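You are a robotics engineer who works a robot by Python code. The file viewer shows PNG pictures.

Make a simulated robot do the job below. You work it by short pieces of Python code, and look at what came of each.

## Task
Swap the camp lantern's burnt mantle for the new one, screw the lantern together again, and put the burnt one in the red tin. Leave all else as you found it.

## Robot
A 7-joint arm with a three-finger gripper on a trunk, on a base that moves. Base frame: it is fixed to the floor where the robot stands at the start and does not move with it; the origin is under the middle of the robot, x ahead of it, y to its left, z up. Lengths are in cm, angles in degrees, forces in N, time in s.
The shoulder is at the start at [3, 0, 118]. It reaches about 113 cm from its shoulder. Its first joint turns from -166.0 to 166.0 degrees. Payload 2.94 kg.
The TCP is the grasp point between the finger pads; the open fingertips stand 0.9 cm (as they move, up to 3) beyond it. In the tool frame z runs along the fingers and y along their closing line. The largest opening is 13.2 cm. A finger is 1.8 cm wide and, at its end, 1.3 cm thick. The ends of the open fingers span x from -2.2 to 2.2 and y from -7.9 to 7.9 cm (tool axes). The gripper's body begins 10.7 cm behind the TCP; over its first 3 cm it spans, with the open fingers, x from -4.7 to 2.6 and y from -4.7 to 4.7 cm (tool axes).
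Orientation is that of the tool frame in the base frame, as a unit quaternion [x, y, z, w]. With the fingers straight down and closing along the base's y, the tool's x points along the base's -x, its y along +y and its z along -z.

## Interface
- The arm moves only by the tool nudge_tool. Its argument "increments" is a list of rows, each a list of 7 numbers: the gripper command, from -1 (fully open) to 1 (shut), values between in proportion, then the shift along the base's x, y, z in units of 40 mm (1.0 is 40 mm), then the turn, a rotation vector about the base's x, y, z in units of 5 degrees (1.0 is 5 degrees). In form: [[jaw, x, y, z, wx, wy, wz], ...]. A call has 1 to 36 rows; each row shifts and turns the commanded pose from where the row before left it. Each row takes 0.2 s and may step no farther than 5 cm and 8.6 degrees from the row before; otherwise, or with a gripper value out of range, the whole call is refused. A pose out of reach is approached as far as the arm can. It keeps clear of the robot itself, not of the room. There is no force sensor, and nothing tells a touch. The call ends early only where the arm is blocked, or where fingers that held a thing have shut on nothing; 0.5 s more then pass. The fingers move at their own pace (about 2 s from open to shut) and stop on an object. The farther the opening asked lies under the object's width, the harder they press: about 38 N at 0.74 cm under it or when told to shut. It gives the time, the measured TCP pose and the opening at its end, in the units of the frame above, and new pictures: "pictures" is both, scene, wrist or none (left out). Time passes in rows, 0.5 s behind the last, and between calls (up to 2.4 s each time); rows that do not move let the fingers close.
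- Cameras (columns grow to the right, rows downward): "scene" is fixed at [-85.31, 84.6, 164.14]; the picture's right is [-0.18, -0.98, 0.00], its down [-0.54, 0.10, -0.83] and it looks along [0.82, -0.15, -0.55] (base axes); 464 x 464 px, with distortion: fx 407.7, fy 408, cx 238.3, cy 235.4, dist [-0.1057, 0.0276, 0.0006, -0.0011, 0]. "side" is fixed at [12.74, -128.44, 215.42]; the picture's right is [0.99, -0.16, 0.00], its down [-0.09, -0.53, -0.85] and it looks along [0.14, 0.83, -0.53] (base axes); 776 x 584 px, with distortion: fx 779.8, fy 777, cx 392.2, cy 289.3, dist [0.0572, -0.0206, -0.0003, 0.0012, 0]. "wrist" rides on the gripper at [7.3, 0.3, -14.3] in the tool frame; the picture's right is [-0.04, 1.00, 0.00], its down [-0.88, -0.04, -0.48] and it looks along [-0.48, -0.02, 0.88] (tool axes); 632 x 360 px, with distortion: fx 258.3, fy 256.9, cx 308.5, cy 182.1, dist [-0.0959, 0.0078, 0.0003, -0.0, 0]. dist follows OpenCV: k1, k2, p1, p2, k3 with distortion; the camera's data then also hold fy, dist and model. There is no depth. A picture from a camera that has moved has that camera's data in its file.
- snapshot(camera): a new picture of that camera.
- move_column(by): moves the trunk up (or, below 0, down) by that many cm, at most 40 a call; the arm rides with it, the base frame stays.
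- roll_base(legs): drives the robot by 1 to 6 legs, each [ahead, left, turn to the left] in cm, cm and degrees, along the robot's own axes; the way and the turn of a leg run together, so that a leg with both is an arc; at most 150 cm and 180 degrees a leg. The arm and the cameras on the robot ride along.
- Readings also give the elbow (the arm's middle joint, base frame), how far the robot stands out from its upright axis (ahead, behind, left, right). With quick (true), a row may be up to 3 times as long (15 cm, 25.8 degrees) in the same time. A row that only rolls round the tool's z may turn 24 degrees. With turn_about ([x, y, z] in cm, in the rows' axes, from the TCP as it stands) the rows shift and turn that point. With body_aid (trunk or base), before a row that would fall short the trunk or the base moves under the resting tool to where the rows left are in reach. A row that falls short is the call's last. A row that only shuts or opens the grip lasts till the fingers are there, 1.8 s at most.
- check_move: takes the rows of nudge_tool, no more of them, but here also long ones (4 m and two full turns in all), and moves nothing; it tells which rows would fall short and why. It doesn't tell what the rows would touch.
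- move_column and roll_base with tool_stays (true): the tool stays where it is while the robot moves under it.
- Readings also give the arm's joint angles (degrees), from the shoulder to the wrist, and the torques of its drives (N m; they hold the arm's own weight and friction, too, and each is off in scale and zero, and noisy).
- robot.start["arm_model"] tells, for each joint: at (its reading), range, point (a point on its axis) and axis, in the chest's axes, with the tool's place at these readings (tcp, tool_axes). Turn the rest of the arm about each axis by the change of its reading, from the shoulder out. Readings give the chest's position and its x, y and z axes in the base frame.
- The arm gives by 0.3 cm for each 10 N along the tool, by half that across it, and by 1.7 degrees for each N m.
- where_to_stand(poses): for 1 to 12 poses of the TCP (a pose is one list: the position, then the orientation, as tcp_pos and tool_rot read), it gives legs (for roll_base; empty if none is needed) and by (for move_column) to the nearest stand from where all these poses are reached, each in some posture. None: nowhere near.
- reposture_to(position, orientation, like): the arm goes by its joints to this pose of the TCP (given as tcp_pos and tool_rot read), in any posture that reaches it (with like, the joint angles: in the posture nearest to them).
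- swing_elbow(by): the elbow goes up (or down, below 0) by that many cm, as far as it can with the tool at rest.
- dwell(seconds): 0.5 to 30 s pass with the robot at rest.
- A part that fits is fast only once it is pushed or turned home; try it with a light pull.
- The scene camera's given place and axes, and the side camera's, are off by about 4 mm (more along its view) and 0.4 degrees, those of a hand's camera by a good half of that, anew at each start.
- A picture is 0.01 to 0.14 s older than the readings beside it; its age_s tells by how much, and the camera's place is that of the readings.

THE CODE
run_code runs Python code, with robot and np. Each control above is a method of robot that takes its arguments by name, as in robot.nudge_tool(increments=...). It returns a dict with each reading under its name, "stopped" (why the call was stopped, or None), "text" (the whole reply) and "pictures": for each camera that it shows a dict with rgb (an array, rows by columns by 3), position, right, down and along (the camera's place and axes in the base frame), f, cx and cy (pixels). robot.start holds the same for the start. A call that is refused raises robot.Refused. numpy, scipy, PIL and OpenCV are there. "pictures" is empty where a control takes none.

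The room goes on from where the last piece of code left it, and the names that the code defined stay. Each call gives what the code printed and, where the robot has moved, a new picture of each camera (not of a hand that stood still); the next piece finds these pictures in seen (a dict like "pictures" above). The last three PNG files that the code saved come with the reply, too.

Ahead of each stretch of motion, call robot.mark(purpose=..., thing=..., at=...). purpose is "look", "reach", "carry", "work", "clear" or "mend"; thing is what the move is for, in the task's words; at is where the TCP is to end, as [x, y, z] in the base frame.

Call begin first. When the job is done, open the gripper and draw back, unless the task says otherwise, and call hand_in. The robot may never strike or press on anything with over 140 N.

Request:
begin()

```text
The code runs in /workdir/runs/start0.
t: 0.0
tcp_pos: [43.42, 36.67, 118.34]
tool_rot: [0.0, 1.0, -0.001, -0.002]
gripper_width: 13.18
joint angles: [-42.2, 7.5, 14.0, 94.0, 0.0, 64.4, 42.2]
joint torques: [1.61, -16.01, -20.09, -20.09, 0.3, -0.27, -0.02]
elbow: [14.3, 10.05, 159.57]
trunk travel left (down, up): [-24.4, 29.6]
robot x, y, heading: [-0.12, 0.15, 0.1]
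stands out: [49.7, 27.0, 45.6, 27.0]
chest position: [0.34, 0.33, 117.94]
chest axes: [[1.0, 0.0, -0.0032], [0.0, 1.0, -0.0034], [0.0032, 0.0034, 1.0]]
at 0 s; pictures: scene, wrist, side
```

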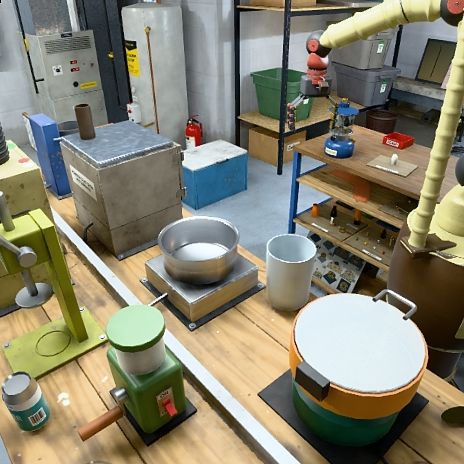

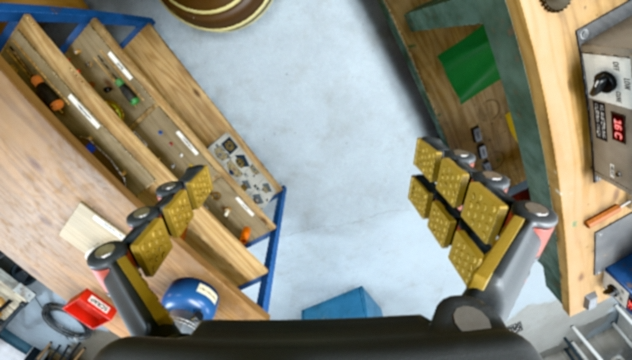

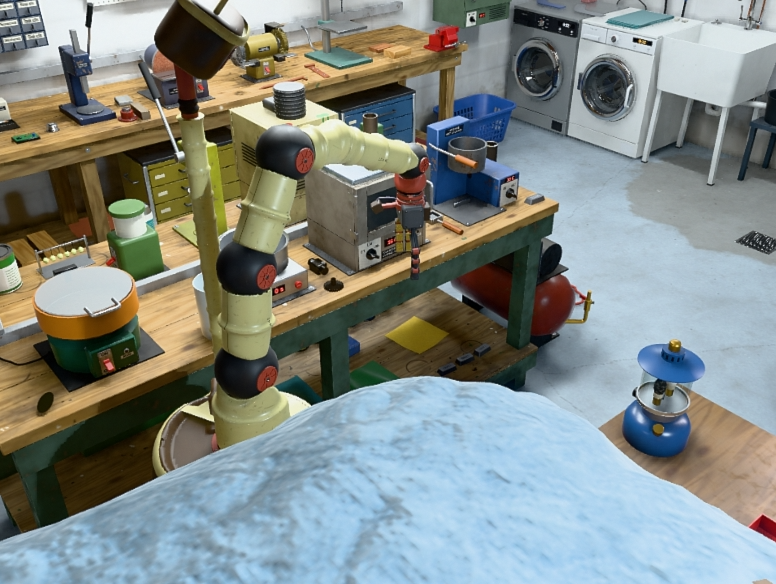

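```python
import numpy as np, cv2
from PIL import Image
print(robot.start.keys())
print(robot.start['arm_model'])
P=robot.start['pictures']
for k,v in P.items():
    print(k,{a:b for a,b in v.items() if a!='rgb'})
def crop(img,x0,y0,x1,y1,s,name):
    c=cv2.resize(np.ascontiguousarray(img[y0:y1,x0:x1]),None,fx=s,fy=s,interpolation=cv2.INTER_CUBIC)
    Image.fromarray(c).save(name)
crop(P['scene']['rgb'],290,80,440,200,7,'a.png')
crop(P['side']['rgb'],600,320,740,470,7,'b.png')
crop(P['wrist']['rgb'],20,180,280,360,4,'c.png')
```

```text
dict_keys(['stopped', 'text', 't', 'tcp_pos', 'tool_rot', 'gripper_width', 'joint angles', 'joint torques', 'elbow', 'trunk travel left (down, up)', 'robot x, y, heading', 'stands out', 'chest position', 'chest axes', 'pictures', 'arm_model'])
{'at': [-42.23, 7.48, 13.95, 93.99, 0.01, 64.39, 42.22], 'range': [[-164.0, 164.0], [-84.0, 118.0], [-26.0, 95.0], [2.0, 147.0], [-164.0, 164.0], [-115.0, 115.0], [-172.0, 172.0]], 'point': [[2.68, -0.34, -17.68], [2.62, -0.4, 0.12], [4.7, 1.48, 22.3], [13.56, 9.51, 41.65], [23.72, 18.73, 39.8], [42.53, 35.81, 27.87], [42.57, 35.85, 20.87]], 'axis': [[0.0032, 0.0034, -1.0], [-0.672, 0.7405, 0.0003], [-0.672, 0.7405, 0.0003], [-0.672, 0.7405, 0.0003], [0.6702, 0.6084, -0.425], [-0.672, 0.7406, 0.0006], [0.0055, 0.0057, -1.0]], 'slides': [False, False, False, False, False, False, False], 'tcp': [42.68, 35.96, 1.07], 'tool_axes': [[-1.0, 0.0, -0.0055], [-0.0001, 1.0, 0.0057], [0.0055, 0.0057, -1.0]]}
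scene {'position': array([-85.31,  84.6 , 164.14]), 'right': array([-0.1763, -0.9843,  0.    ]), 'down': array([-0.544 ,  0.0974, -0.8334]), 'along': array([ 0.8204, -0.1469, -0.5527]), 'f': 407.7, 'cx': 238.3, 'cy': 235.4, 'fy': 408.0, 'dist': array([-0.1057,  0.0276,  0.0006, -0.0011,  0.    ]), 'model': 'radial', 'age_s': 0.101}
wrist {'position': array([ 36.18,  37.16, 132.77]), 'right': array([ 0.0439,  0.9991, -0.0016]), 'down': array([ 0.8795, -0.0379,  0.4745]), 'along': array([ 0.4739, -0.0223, -0.8802]), 'f': 258.3, 'cx': 308.5, 'cy': 182.1, 'fy': 256.9, 'dist': array([-0.0959,  0.0078,  0.0003, -0.    ,  0.    ]), 'model': 'radial', 'age_s': 0.102}
side {'position': array([  12.74, -128.44,  215.42]), 'right': array([ 0.9871, -0.1599,  0.    ]), 'down': array([-0.0853, -0.5266, -0.8458]), 'along': array([ 0.1353,  0.8349, -0.5335]), 'f': 779.8, 'cx': 392.2, 'cy': 289.3, 'fy': 777.0, 'dist': array([ 0.0572, -0.0206, -0.0003,  0.0012,  0.    ]), 'model': 'radial', 'age_s': 0.089}
at 0 s; pictures: a.png, b.png, c.png
```

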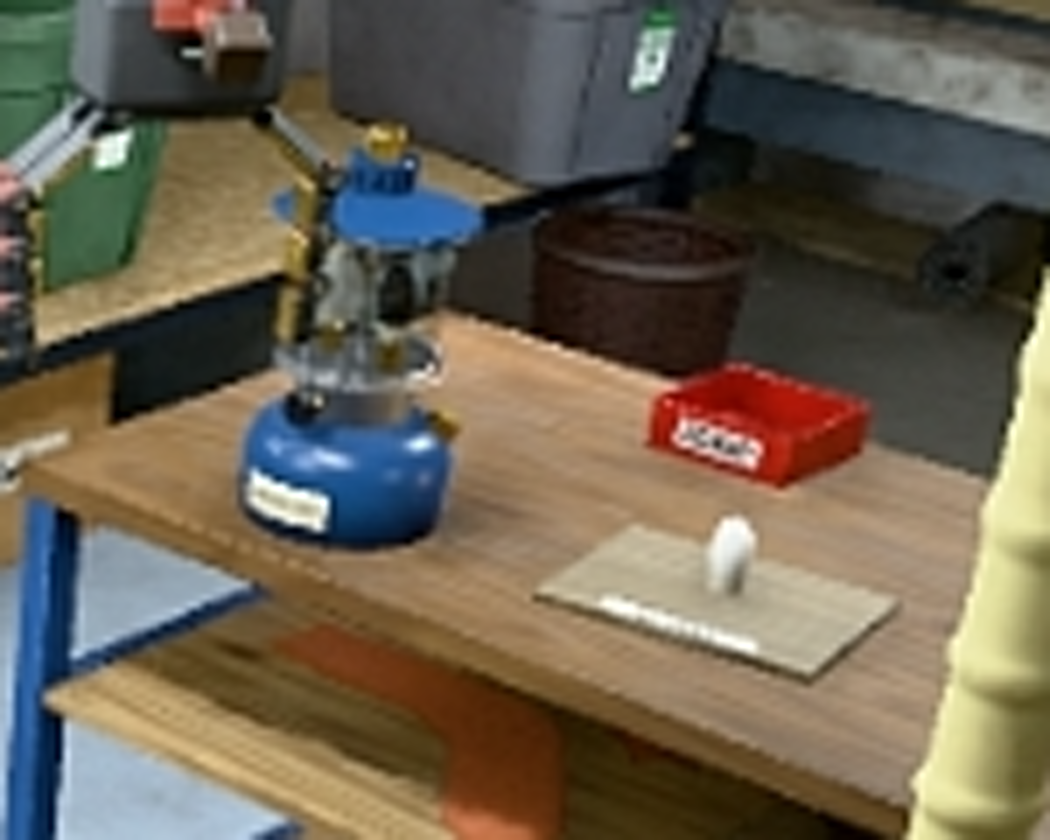

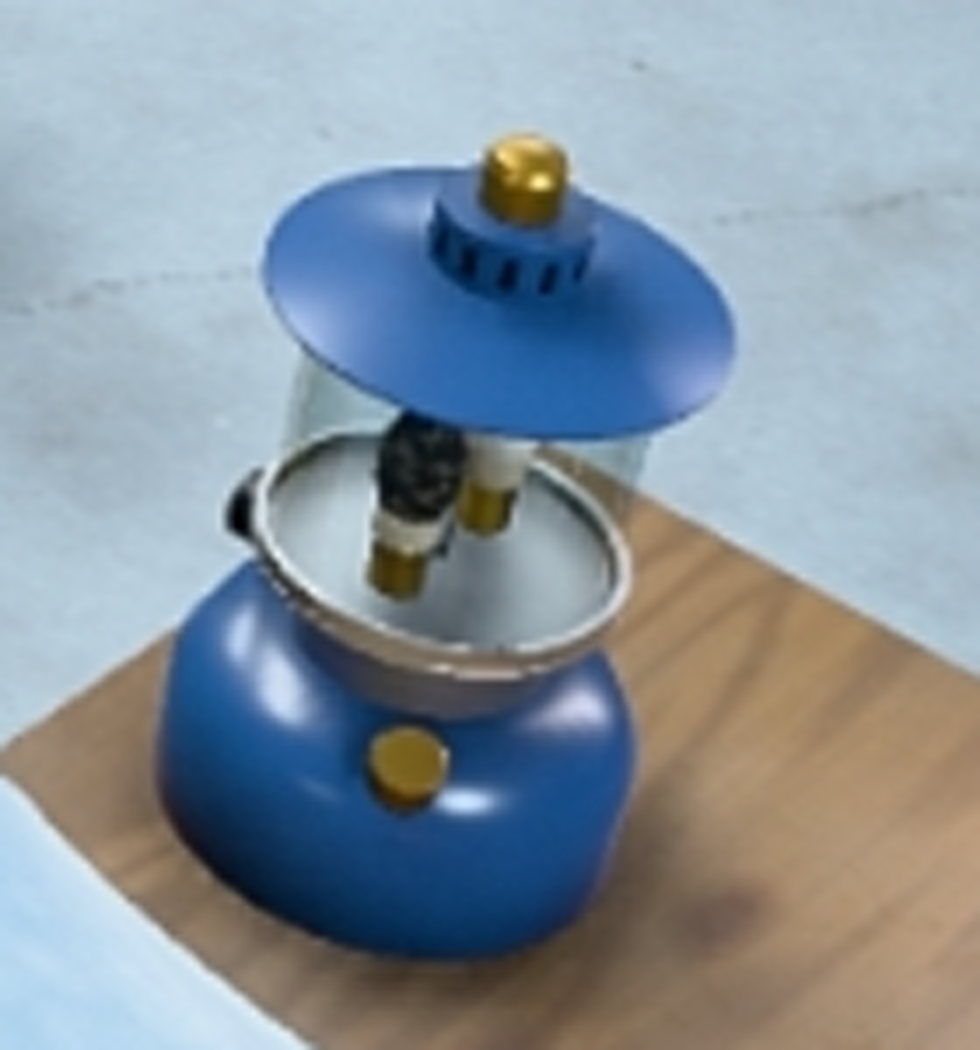

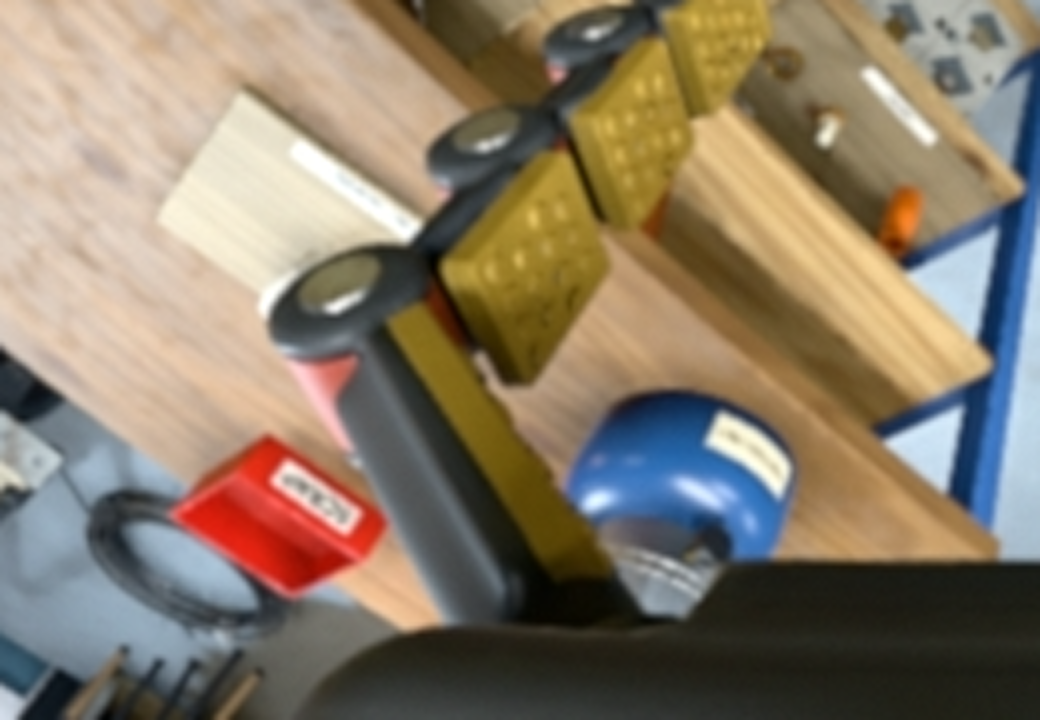

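```python
from scipy.spatial.transform import Rotation as Rot
from scipy.optimize import least_squares
def Kmat(c): return np.array([[c['f'],0,c['cx']],[0,c.get('fy',c['f']),c['cy']],[0,0,1.]])
def Rc(c): return np.array([c['right'],c['down'],c['along']])
def ray(c,u,v):
    p=cv2.undistortPointsIter(np.array([[[u,v]]],float),Kmat(c),np.array(c['dist'],float),None,None,(cv2.TERM_CRITERIA_COUNT|cv2.TERM_CRITERIA_EPS,100,1e-9))[0,0]
    d=Rc(c).T@np.array([p[0],p[1],1.]); return np.array(c['position'],float),d/np.linalg.norm(d)
def proj(c,X):
    X=np.atleast_2d(np.array(X,float)); Y=(X-c['position'])@Rc(c).T
    x=Y[:,0]/Y[:,2]; y=Y[:,1]/Y[:,2]; k1,k2,p1,p2,k3=c['dist']; r2=x*x+y*y
    s=1+k1*r2+k2*r2**2+k3*r2**3
    xd=x*s+2*p1*x*y+p2*(r2+2*x*x); yd=y*s+p1*(r2+2*y*y)+2*p2*x*y
    o=np.stack([c['f']*xd+c['cx'],c.get('fy',c['f'])*yd+c['cy']],1)
    return o if len(o)>1 else o[0]
def tri(obs):
    A=np.zeros((3,3));b=np.zeros(3)
    rs=[ray(c,u,v) for c,u,v in obs]
    for o,d in rs:
        M=np.eye(3)-np.outer(d,d);A+=M;b+=M@o
    X=np.linalg.solve(A,b)
    return X.round(2),[round(float(np.linalg.norm(np.cross(X-o,d))),2) for o,d in rs]
def onz(c,u,v,z):
    o,d=ray(c,u,v); return (o+d*(z-o[2])/d[2]).round(2)
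S,W,D=P['scene'],P['wrist'],P['side']
def sc(x,y): return (S,290+(x+.5)/7-.5,80+(y+.5)/7-.5)
def sd(x,y): return (D,600+(x+.5)/7-.5,320+(y+.5)/7-.5)
def wr(x,y): return (W,20+(x+.5)/4-.5,180+(y+.5)/4-.5)
print('nut top',tri([sc(388,130),sd(528,152)]))
print('hood ctr',tri([sc(378,213),sd(500,302)]))
print('fuel cap',tri([sc(445,425),sd(408,762)]))
print('burnt',tri([sc(395,290),sd(420,468)]))
print('label',tri([sc(285,503),wr(750,452)]))
print('tin label',tri([sc(718,445),wr(313,497)]))
print('card corner',tri([sc(810,677),wr(245,90)]))
print('card corner',tri([sc(900,600),wr(160,215)]))
print('table corner',tri([sc(20,465),wr(997,545)]))
print('table corner2',tri([sc(445,310),sd(545,440)]))
```

```text
nut top (array([ 96.83,   0.35, 113.38]), [0.22, 0.22])
hood ctr (array([ 97.01,   0.2 , 107.56]), [0.26, 0.26])
fuel cap (array([93.86, -5.48, 93.22]), [0.08, 0.08])
burnt (array([ 94.86,  -1.05, 102.41]), [0.61, 0.61])
label (array([91.77,  7.46, 88.92]), [0.48, 0.48])
tin label (array([101.52, -31.95,  87.12]), [0.51, 0.51])
card corner (array([ 64.74, -18.94,  85.83]), [0.63, 0.63])
card corner (array([ 74.35, -31.2 ,  86.02]), [0.86, 0.86])
table corner (array([102.55,  23.04,  88.57]), [0.06, 0.06])
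table corner2 (array([ 96.36,  -4.13, 102.8 ]), [2.01, 2.01])
at 0 s; pictures: none, as the robot has not moved
```

```python
zt=85.3
for n,p in dict(corner=sc(20,465),back=sc(445,310),back2=sc(980,480),front2=sc(915,820),c1=sc(537,595),c2=sc(633,525),c3=sc(900,600),c4=sc(810,677),new=sc(728,592),t1=sc(648,445),t2=sc(780,487),t3=sc(863,452)).items():
    print(n,onz(*p,zt))
print('side')
for n,p in dict(a=sd(0,745),b=sd(170,632),c=sd(640,490),d=sd(980,683),e=(D,775,432)).items(): print(n,onz(*p,zt))
print('wrist')
for n,p in dict(a=wr(997,545),b=wr(350,0),c=wr(0,350),d=wr(400,625),e=(W,0,55)).items(): print(n,onz(*p,zt))
crop(S['rgb'],232,0,464,400,3,'a.png')
crop(D['rgb'],0,0,776,584,1.7,'b.png')
crop(W['rgb'],0,0,632,360,2,'c.png')
```

```text
corner [110.77  20.41  85.3 ]
back [141.09 -27.53  85.3 ]
back2 [ 97.38 -53.05  85.3 ]
front2 [ 47.17 -16.73  85.3 ]
c1 [81.78 -8.21 85.3 ]
c2 [ 92.61 -21.    85.3 ]
c3 [ 77.24 -33.83  85.3 ]
c4 [ 66.61 -20.69  85.3 ]
new [ 80.27 -22.06  85.3 ]
t1 [107.72 -29.97  85.3 ]
t2 [ 98.08 -36.1   85.3 ]
t3 [104.08 -46.78  85.3 ]
side
a [85.53  5.33 85.3 ]
b [93.75 10.04 85.3 ]
c [113.91  14.91  85.3 ]
d [120.45   3.23  85.3 ]
e [125.88  -2.94  85.3 ]
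wrist
a [107.4   21.95  85.3 ]
b [59.18 -8.65 85.3 ]
c [ 88.2  -55.85  85.3 ]
d [121.81 -34.59  85.3 ]
e [ 30.76 -23.02  85.3 ]
at 0 s; pictures: a.png, b.png, c.png
```

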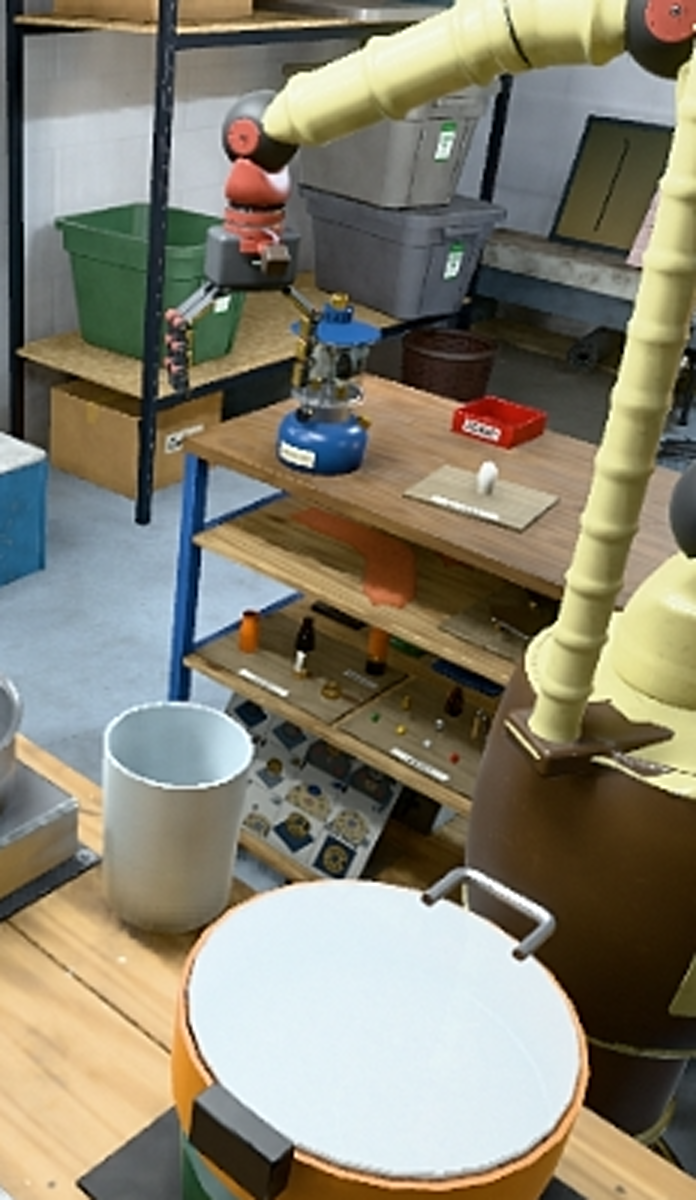

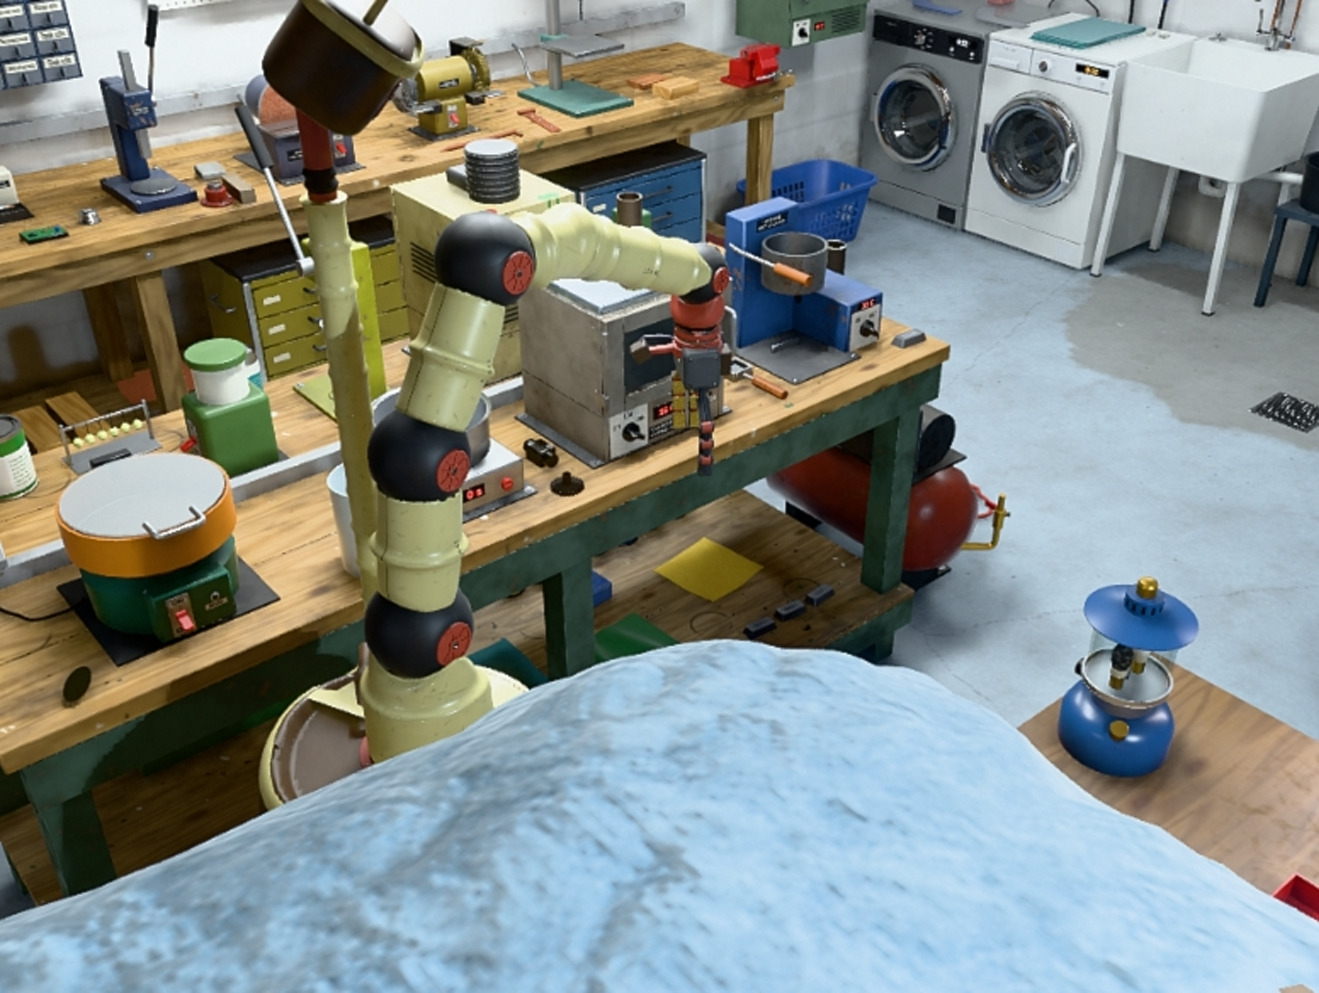

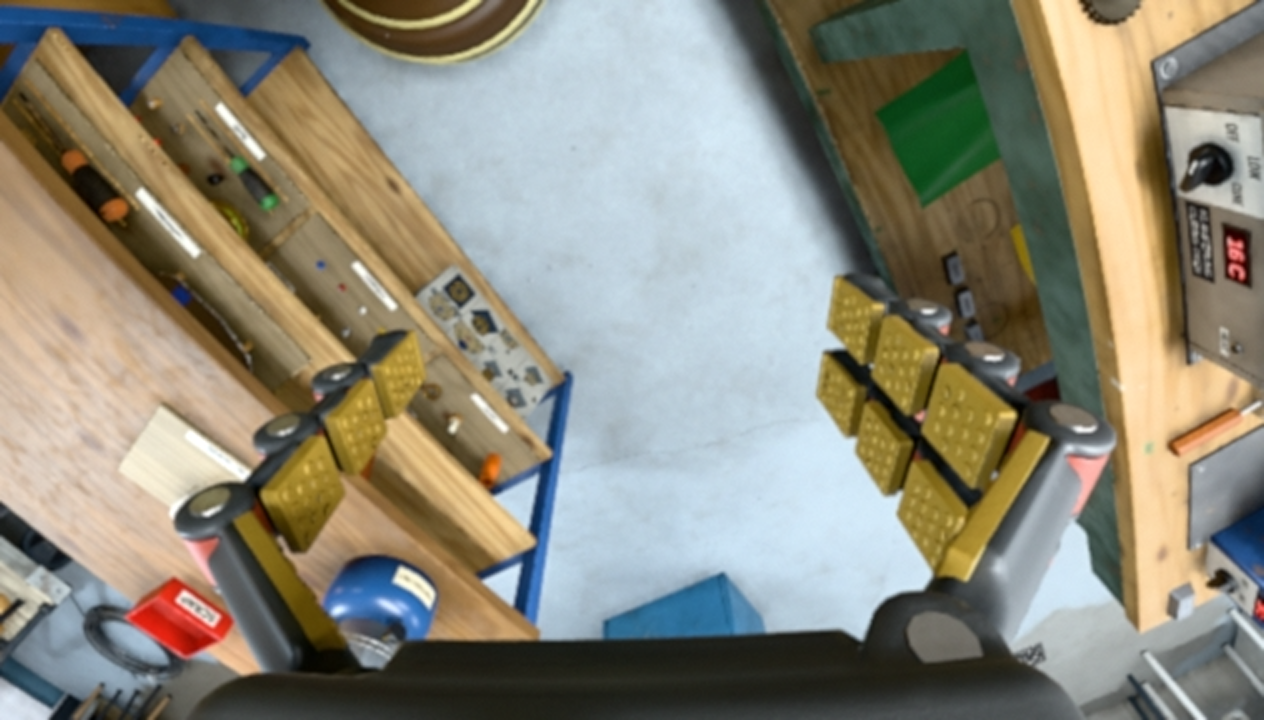

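```python
print('legs',onz(W,285,186,0),onz(W,154,21,0))
print('bench corner',tri([(D,950/1.7,345/1.7),(W,1137/2,630/2)]))
for zb in (85,90):
    print(zb,onz(W,1015/2,2,zb),onz(W,1137/2,630/2,zb),onz(D,5/1.7,755/1.7,zb),onz(D,950/1.7,345/1.7,zb))
print('base',onz(W,215,32,5),onz(W,215,32,15))

def Ryaw(yaw,tilt=None):
    R=Rot.from_euler('z',yaw,degrees=True)*Rot.from_quat([0,1,0,0])
    if tilt is not None: R=Rot.from_rotvec(tilt,degrees=True)*R
    return R
def yaw_of(q):
    x=Rot.from_quat(q).as_matrix()[:,0]; return np.degrees(np.arctan2(-x[1],-x[0]))
def jaw(w): return float(np.clip(1-2*w/13.2,-1,1))
class St: pass
st=St(); st.p=np.array(robot.start['tcp_pos'],float); st.R=Rot.from_quat(robot.start['tool_rot']); st.j=-1.; st.last=robot.start
LOG=[]
def show(r):
    st.last=r; LOG.append(r)
    R=Rot.from_quat(r['tool_rot']).as_matrix()
    print('t',r['t'],'stopped',r['stopped'],'tcp',r['tcp_pos'],'cmd',st.p.round(2),'yaw %.1f'%yaw_of(r['tool_rot']),'z-axis',R[:,2].round(3),'w',r['gripper_width'])
    print('  q',r['joint angles'],'tau',r['joint torques'],'base',r['robot x, y, heading'],'chest',r['chest position'])
def plan(wps,vmax=4.0,wmax=8.0,smooth=True):
    """wps: list of (pos, dyaw (deg, relative to previous), jaw or None). Returns rows along a rounded polyline."""
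    pts=[np.r_[st.p,0,st.j]]
    for p,dy,j in wps:
        pts.append(np.r_[np.array(p,float),pts[-1][3]+dy,pts[-1][4] if j is None else j])
    pts=np.array(pts)
    seg=np.array([max(np.linalg.norm(b[:3]-a[:3])/vmax,abs(b[3]-a[3])/wmax,1e-6) for a,b in zip(pts,pts[1:])])
    T=np.r_[0,np.cumsum(seg)]; n=int(np.ceil(T[-1]-1e-6)); n=max(n,1)
    ts=np.linspace(0,T[-1],n+1)
    X=np.stack([np.interp(ts,T,pts[:,k]) for k in range(5)],1)
    if smooth:
        Xp=np.vstack([X[0],X[0],X,X[-1],X[-1]]); X=.25*Xp[:-2]+.5*Xp[1:-1]+.25*Xp[2:]
    d=np.diff(X,axis=0)
    return [[float(X[i+1,4]),*(d[i,:3]/4).tolist(),0.,0.,float(d[i,3]/5)] for i in range(len(d))]
def run(rows,pictures='none',**k):
    r=robot.nudge_tool(increments=rows,pictures=pictures,**k)
    for row in rows:
        st.p=st.p+4*np.array(row[1:4]); st.R=Rot.from_rotvec(5*np.array(row[4:7]),degrees=True)*st.R; st.j=row[0]
    show(r); return r
rows=plan([((42,8,124),-25,None),((34,-14,126),-20,None),((22,-26,126),-15,None)],vmax=4.5)
print(len(rows)); print(robot.check_move(increments=rows)['text'])
```

```text
legs [109.69  19.84   0.  ] [ 19.19 -34.12   0.  ]
bench corner (array([116.43, 122.79,  87.18]), [0.34, 0.34])
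85 [29.04 70.61 85.  ] [120.83 127.63  85.  ] [-55.86  22.52  85.  ] [117.94 126.3   85.  ]
90 [29.79 67.11 90.  ] [111.97 118.16  90.  ] [-53.23  16.73  90.  ] [113.9  116.54  90.  ]
base [27.14 -4.2   5.  ] [27.84 -0.96 15.  ]
18
every row is in reach
at 0 s; pictures: scene, wrist, side
```

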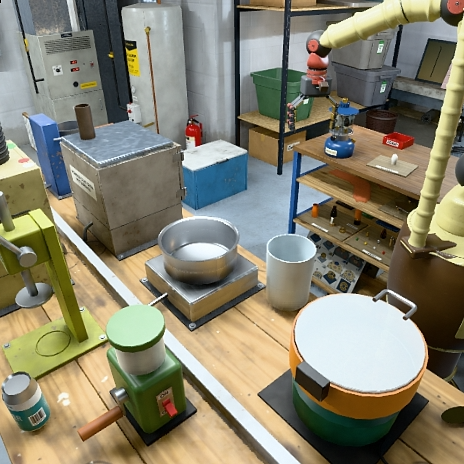

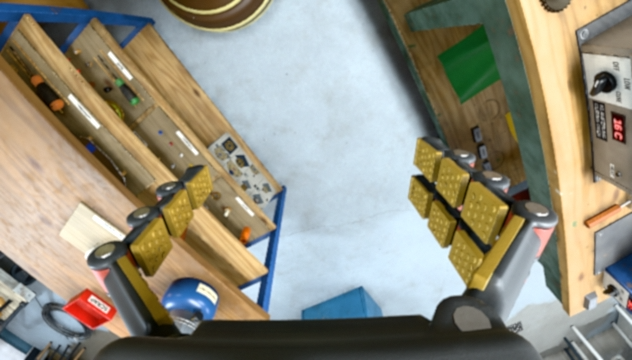

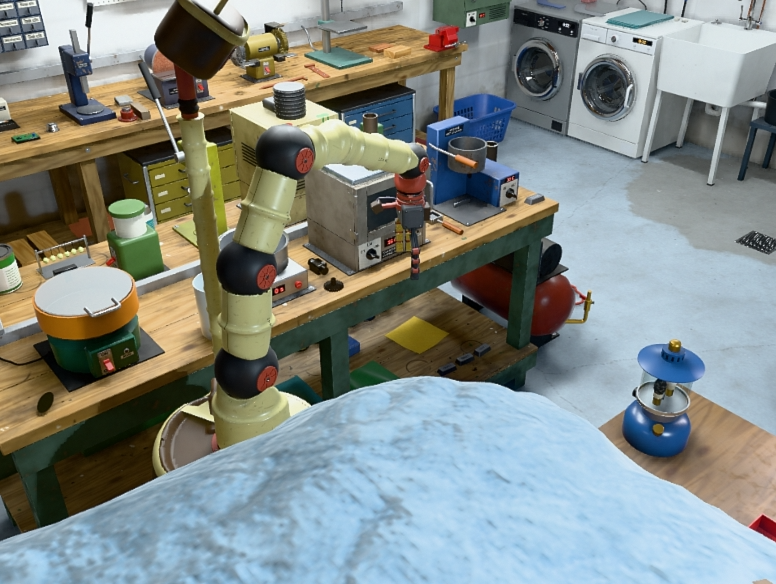

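```python
def avg(cam,n=8):
    ims=[]
    for i in range(n):
        r=robot.snapshot(camera=cam); c=r['pictures'][cam]; ims.append(c['rgb'].astype(float))
    c=dict(c); c['rgb']=np.clip(np.mean(ims,0)+.5,0,255).astype(np.uint8); return c
S0=avg('scene'); D0=avg('side')
robot.mark(purpose='reach',thing="camp lantern's top nut",at=[90,11,122])
rows=plan([((41,8,121),-25,None),((33,-12,122),-20,None),((22,-24.5,122),-15,None)],vmax=4.5)
r=run(rows,pictures='wrist'); W1=r['pictures']['wrist']
crop(W1['rgb'],0,0,632,360,2,'a.png')
if r['stopped'] is None:
    r=robot.roll_base(legs=[[68,35.5,0]]); st.p=np.array(r['tcp_pos'],float); st.R=Rot.from_quat(r['tool_rot']); show(r); print(r['text'])
```

```text
t 4.5 stopped None tcp [21.85, -24.6, 122.44] cmd [ 22.  -24.5 122. ] yaw -60.1 z-axis [ 0.002 -0.004 -1.   ] w 13.18
  q [52.8, -24.6, 15.1, 121.9, 0.1, 67.5, 7.2] tau [1.86, -2.84, -12.92, -20.34, 0.4, -0.05, -0.02] base [-0.12, 0.15, 0.1] chest [0.2, 0.05, 118.05]
t 10.0 stopped None tcp [90.54, 10.37, 122.36] cmd [ 90.54  10.37 122.36] yaw -60.7 z-axis [ 0.002 -0.004 -1.   ] w 13.18
  q [52.7, -24.6, 15.1, 121.9, 0.0, 67.5, 7.4] tau [1.85, -2.64, -12.85, -20.18, 0.34, -0.12, -0.04] base [68.63, 35.68, -0.5] chest [68.97, 35.21, 117.97]
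t: 10.0
tcp_pos: [90.54, 10.37, 122.36]
tool_rot: [0.505, 0.863, -0.001, 0.002]
gripper_width: 13.18
joint angles: [52.7, -24.6, 15.1, 121.9, 0.0, 67.5, 7.4]
joint torques: [1.85, -2.64, -12.85, -20.18, 0.34, -0.12, -0.04]
elbow: [66.51, 42.19, 161.38]
trunk travel left (down, up): [-24.4, 29.6]
robot x, y, heading: [68.63, 35.68, -0.5]
stands out: [30.5, 29.0, 27.2, 30.6]
chest position: [68.97, 35.21, 117.97]
chest axes: [[0.9999, -0.0103, -0.0013], [0.0103, 0.9999, -0.0001], [0.0013, 0.0001, 1.0]]
at 10 s; pictures: scene, wrist, side, a.png
```

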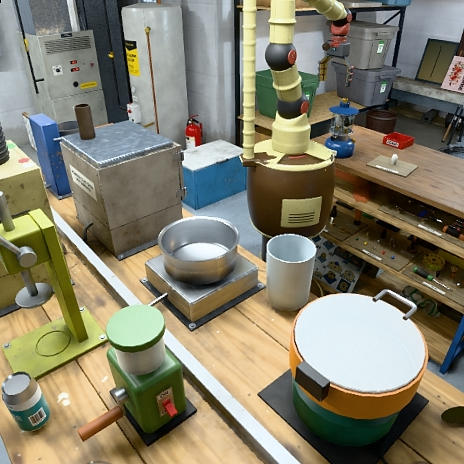

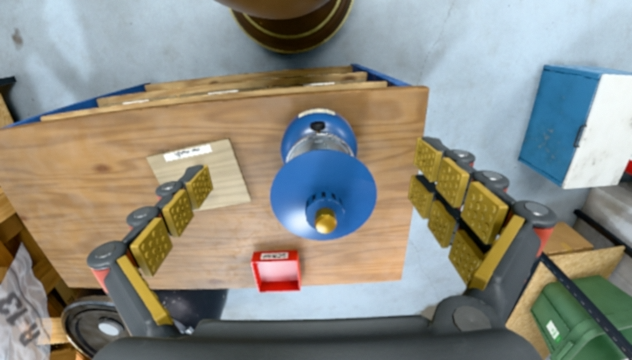

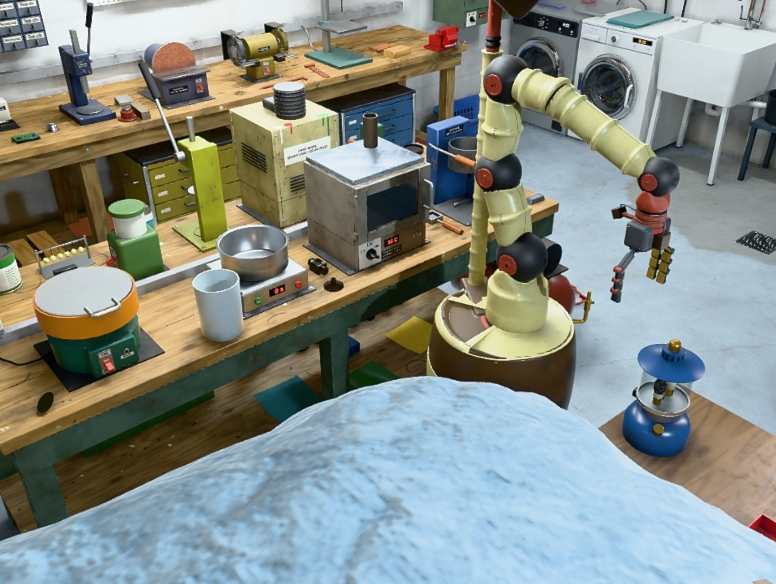

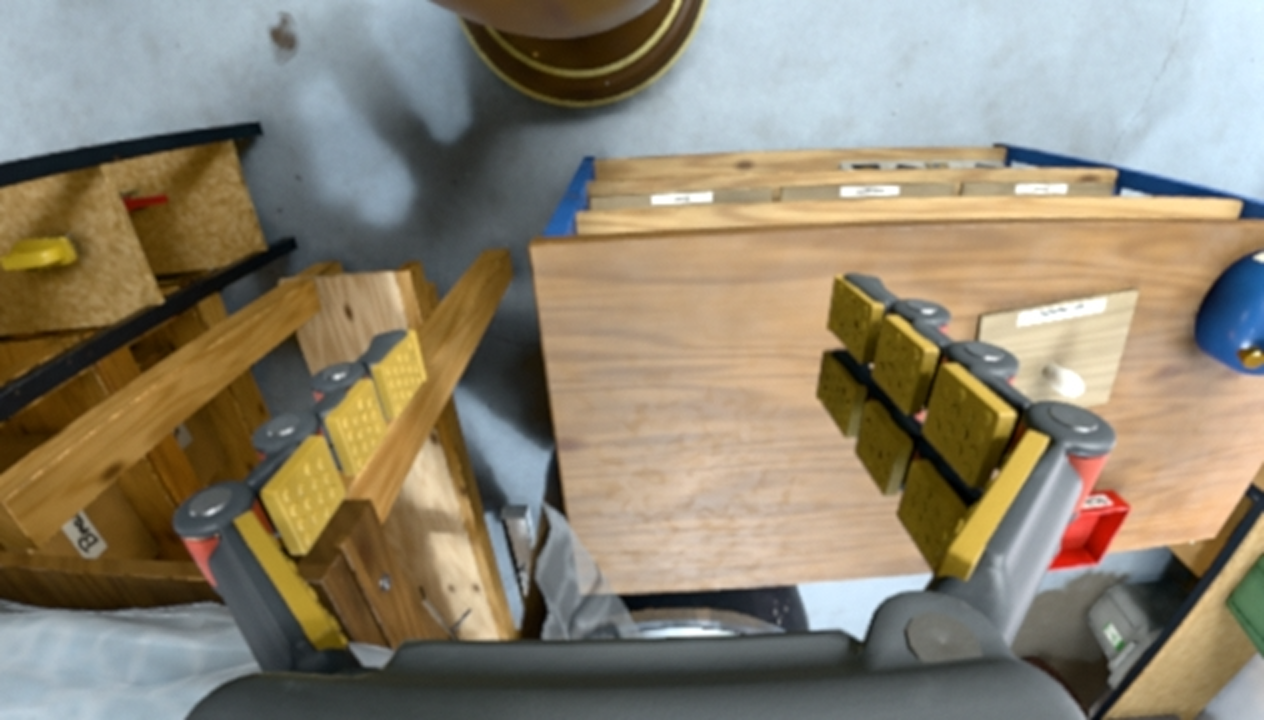

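```python
W2=avg('wrist'); W2['r']=st.last
crop(W2['rgb'],255,100,395,250,7,'a.png')
c=cv2.resize(np.ascontiguousarray(W2['rgb'][90:215,135:360][::-1,::-1]),None,fx=6,fy=6,interpolation=cv2.INTER_CUBIC); Image.fromarray(c).save('b.png')
crop(D0['rgb'],615,330,715,465,9,'c.png')
print({k:v for k,v in W2.items() if k not in('rgb','r')})
```

```text
{'position': array([ 87.2 ,  16.94, 136.86]), 'right': array([ 8.917e-01,  4.526e-01, -8.000e-04]), 'down': array([ 0.3979, -0.7832,  0.4777]), 'along': array([ 0.2156, -0.4263, -0.8785]), 'f': 258.3, 'cx': 308.5, 'cy': 182.1, 'fy': 256.9, 'dist': array([-0.0959,  0.0078,  0.0003, -0.    ,  0.    ]), 'model': 'radial', 'age_s': 0.099}
at 10 s; pictures: a.png, b.png, c.png
```

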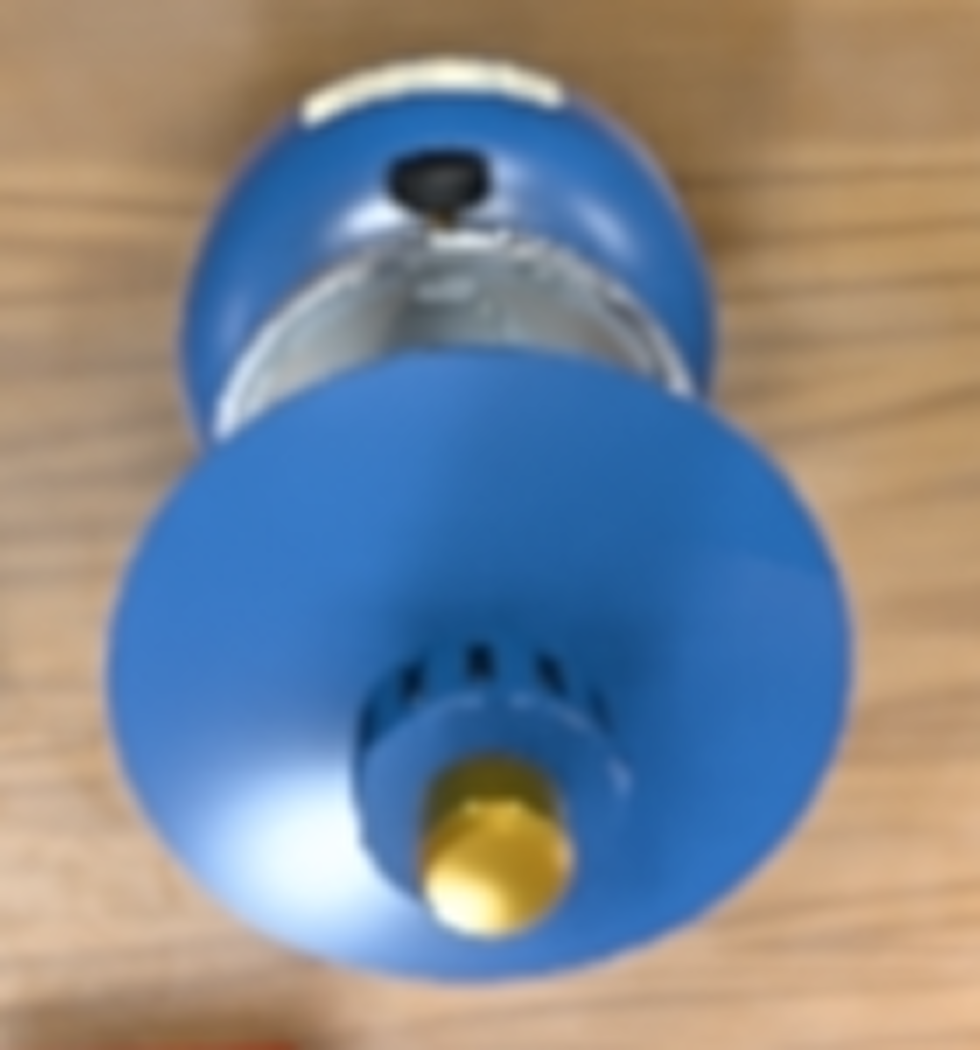

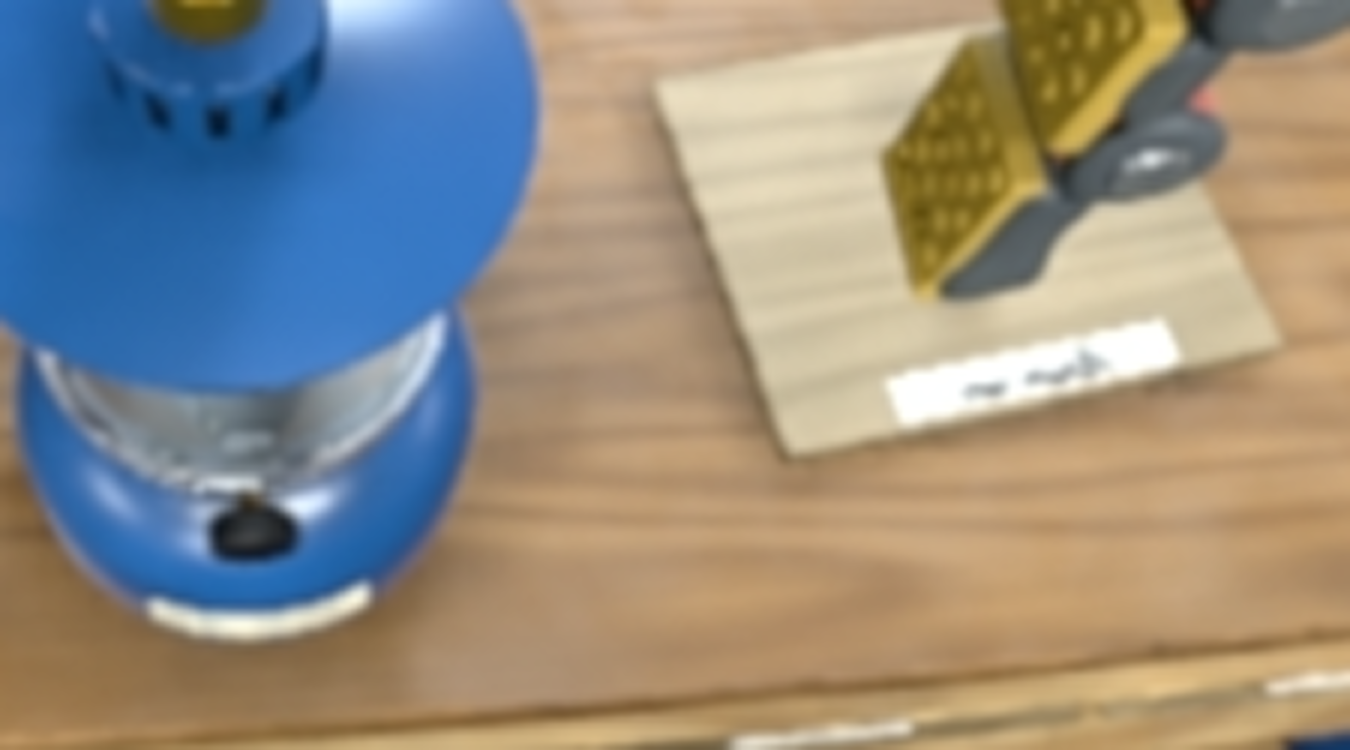

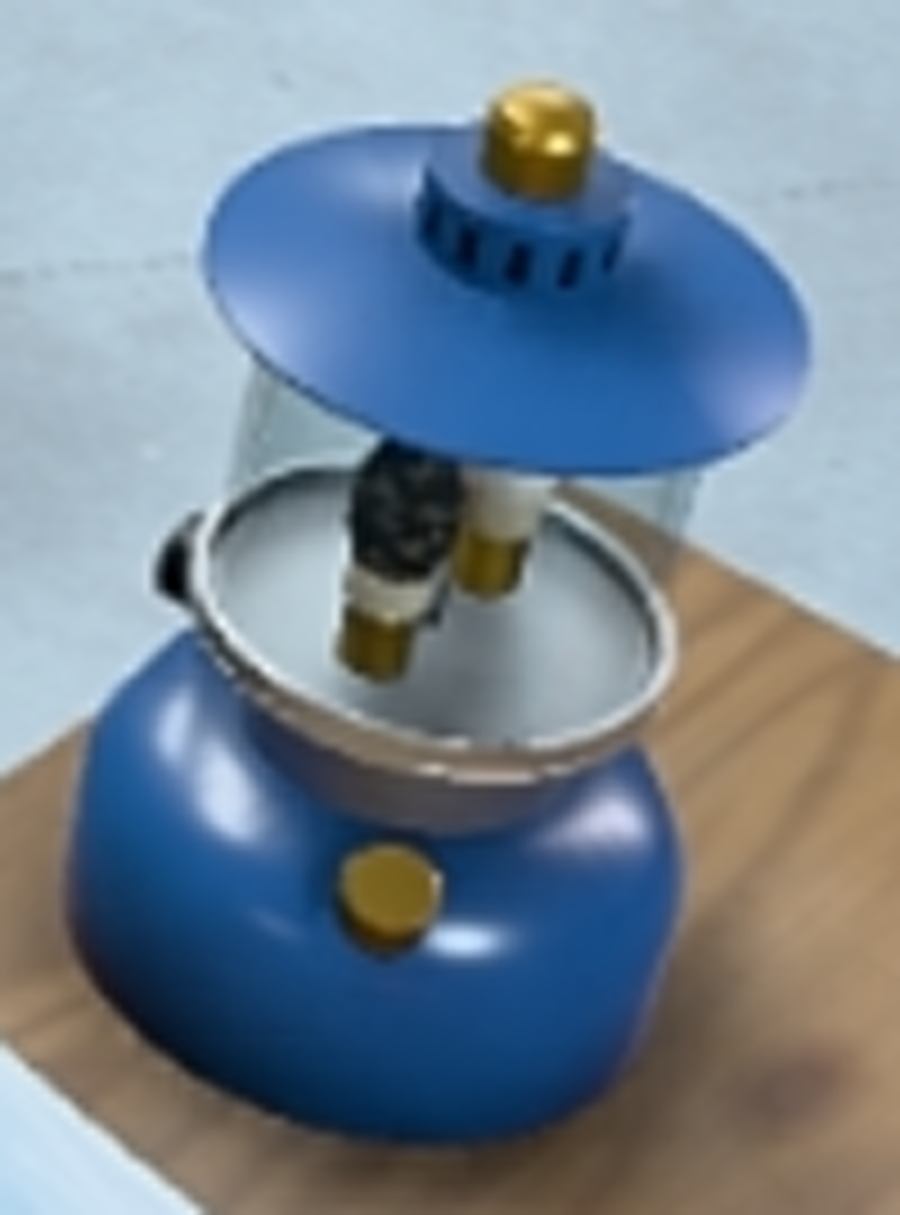

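```python
from scipy.ndimage import map_coordinates, gaussian_filter1d
def circ(cx,cy,z,r,a=None):
    if a is None: a=np.arange(0,360,5)
    a=np.radians(a); return np.stack([cx+r*np.cos(a),cy+r*np.sin(a),z+0*a],1)
def edges(c,cx,cy,z,r,a=None,win=3,thr=8):
    if a is None: a=np.arange(0,360,5)
    p=proj(c,circ(cx,cy,z,r,a)); q=proj(c,circ(cx,cy,z,r,a+.5)); t=q-p; t/=np.linalg.norm(t,axis=1)[:,None]; n=np.stack([t[:,1],-t[:,0]],1)
    s=np.arange(-win-1,win+1.01,.1); out=[]; im=c['rgb'].astype(float)
    for pi,ni in zip(p,n):
        xy=pi+s[:,None]*ni
        if xy.min()<0 or xy[:,0].max()>im.shape[1]-1 or xy[:,1].max()>im.shape[0]-1: continue
        pr=np.stack([map_coordinates(im[...,k],[xy[:,1],xy[:,0]],order=1) for k in range(3)],1)
        g=np.linalg.norm(gaussian_filter1d(pr,6,axis=0,order=1),axis=1)*10
        g[:10]=0; g[-10:]=0; i=g.argmax()
        if g[i]>thr and 10<i<len(s)-11: out.append(xy[i])
    return np.array(out)
def rays(c,uv):
    p=cv2.undistortPointsIter(np.array(uv,float).reshape(-1,1,2),Kmat(c),np.array(c['dist'],float),None,None,(3,100,1e-9))[:,0]
    d=np.c_[p,np.ones(len(p))]@Rc(c); return d/np.linalg.norm(d,axis=1)[:,None]
def cres(c,uv,cx,cy,z,r):
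    d=rays(c,uv); o=np.array(c['position']); t=(z-o[2])/d[:,2]; X=o+d*t[:,None]
    a=np.degrees(np.arctan2(X[:,1]-cy,X[:,0]-cx)); p=np.atleast_2d(proj(c,circ(cx,cy,z,r,a))); q=np.atleast_2d(proj(c,circ(cx,cy,z,r,a+.5))); tt=q-p; tt/=np.linalg.norm(tt,axis=1)[:,None]
    e=np.array(uv)-p; return e[:,0]*tt[:,1]-e[:,1]*tt[:,0]
def overlay(c,circs,box,s,name,pts=None,lines=None):
    x0,y0,x1,y1=box
    im=cv2.resize(np.ascontiguousarray(c['rgb'][y0:y1,x0:x1]),None,fx=s,fy=s,interpolation=cv2.INTER_CUBIC)
    f=lambda p:((np.atleast_2d(p)-[x0,y0]+.5)*s-.5)
    for cc in circs:
        for p in f(proj(c,circ(*cc,a=np.arange(0,360,6)))): cv2.circle(im,(int(round(p[0])),int(round(p[1]))),1,(255,0,0),-1)
    if pts is not None:
        for p in f(np.array(pts)): cv2.circle(im,(int(round(p[0])),int(round(p[1]))),2,(0,255,0),-1)
    for l in (lines or []):
        p=f(proj(c,np.linspace(l[0],l[1],12))); cv2.polylines(im,[np.round(p).astype(np.int32)],False,(255,0,255),1)
    Image.fromarray(im).save(name)
def uncrop(pts,x0,y0,s): return (np.array(pts,float)+.5)/s-.5+[x0,y0]
hw=uncrop([(106,680),(480,348),(852,650),(480,981),(215,442),(700,400),(200,893),(760,880)],255,100,7)
hd=uncrop([(203,260),(400,125),(810,355),(620,474),(260,362),(400,438),(720,205)],615,330,9)
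f=lambda x:np.r_[cres(W2,hw,*x),cres(D0,hd,*x)]
o=least_squares(f,[97,0,107.5,7.7]); print(o.x,np.abs(o.fun).max())
hw=edges(W2,*o.x); hd=edges(D0,*o.x,win=2)
o=least_squares(f,o.x,loss='cauchy',f_scale=.5); print(o.x,np.median(np.abs(o.fun)))
hood=o.x; cx,cy=hood[:2]
cs=[hood,(cx,cy,111,2.6),(cx,cy,111,1.3),(cx,cy,113,1.3),(cx,cy,109,2.6)]
overlay(W2,cs,(255,100,395,250),7,'a.png',hw); overlay(D0,cs,(615,330,715,465),9,'b.png',hd)
```

```text
[ 97.48029829   0.91678475 106.90898353   7.34379704] 1.798817919384176
[ 97.5160042    0.89446307 106.84011355   7.32329487] 0.2537611436302839
at 10 s; pictures: a.png, b.png
```

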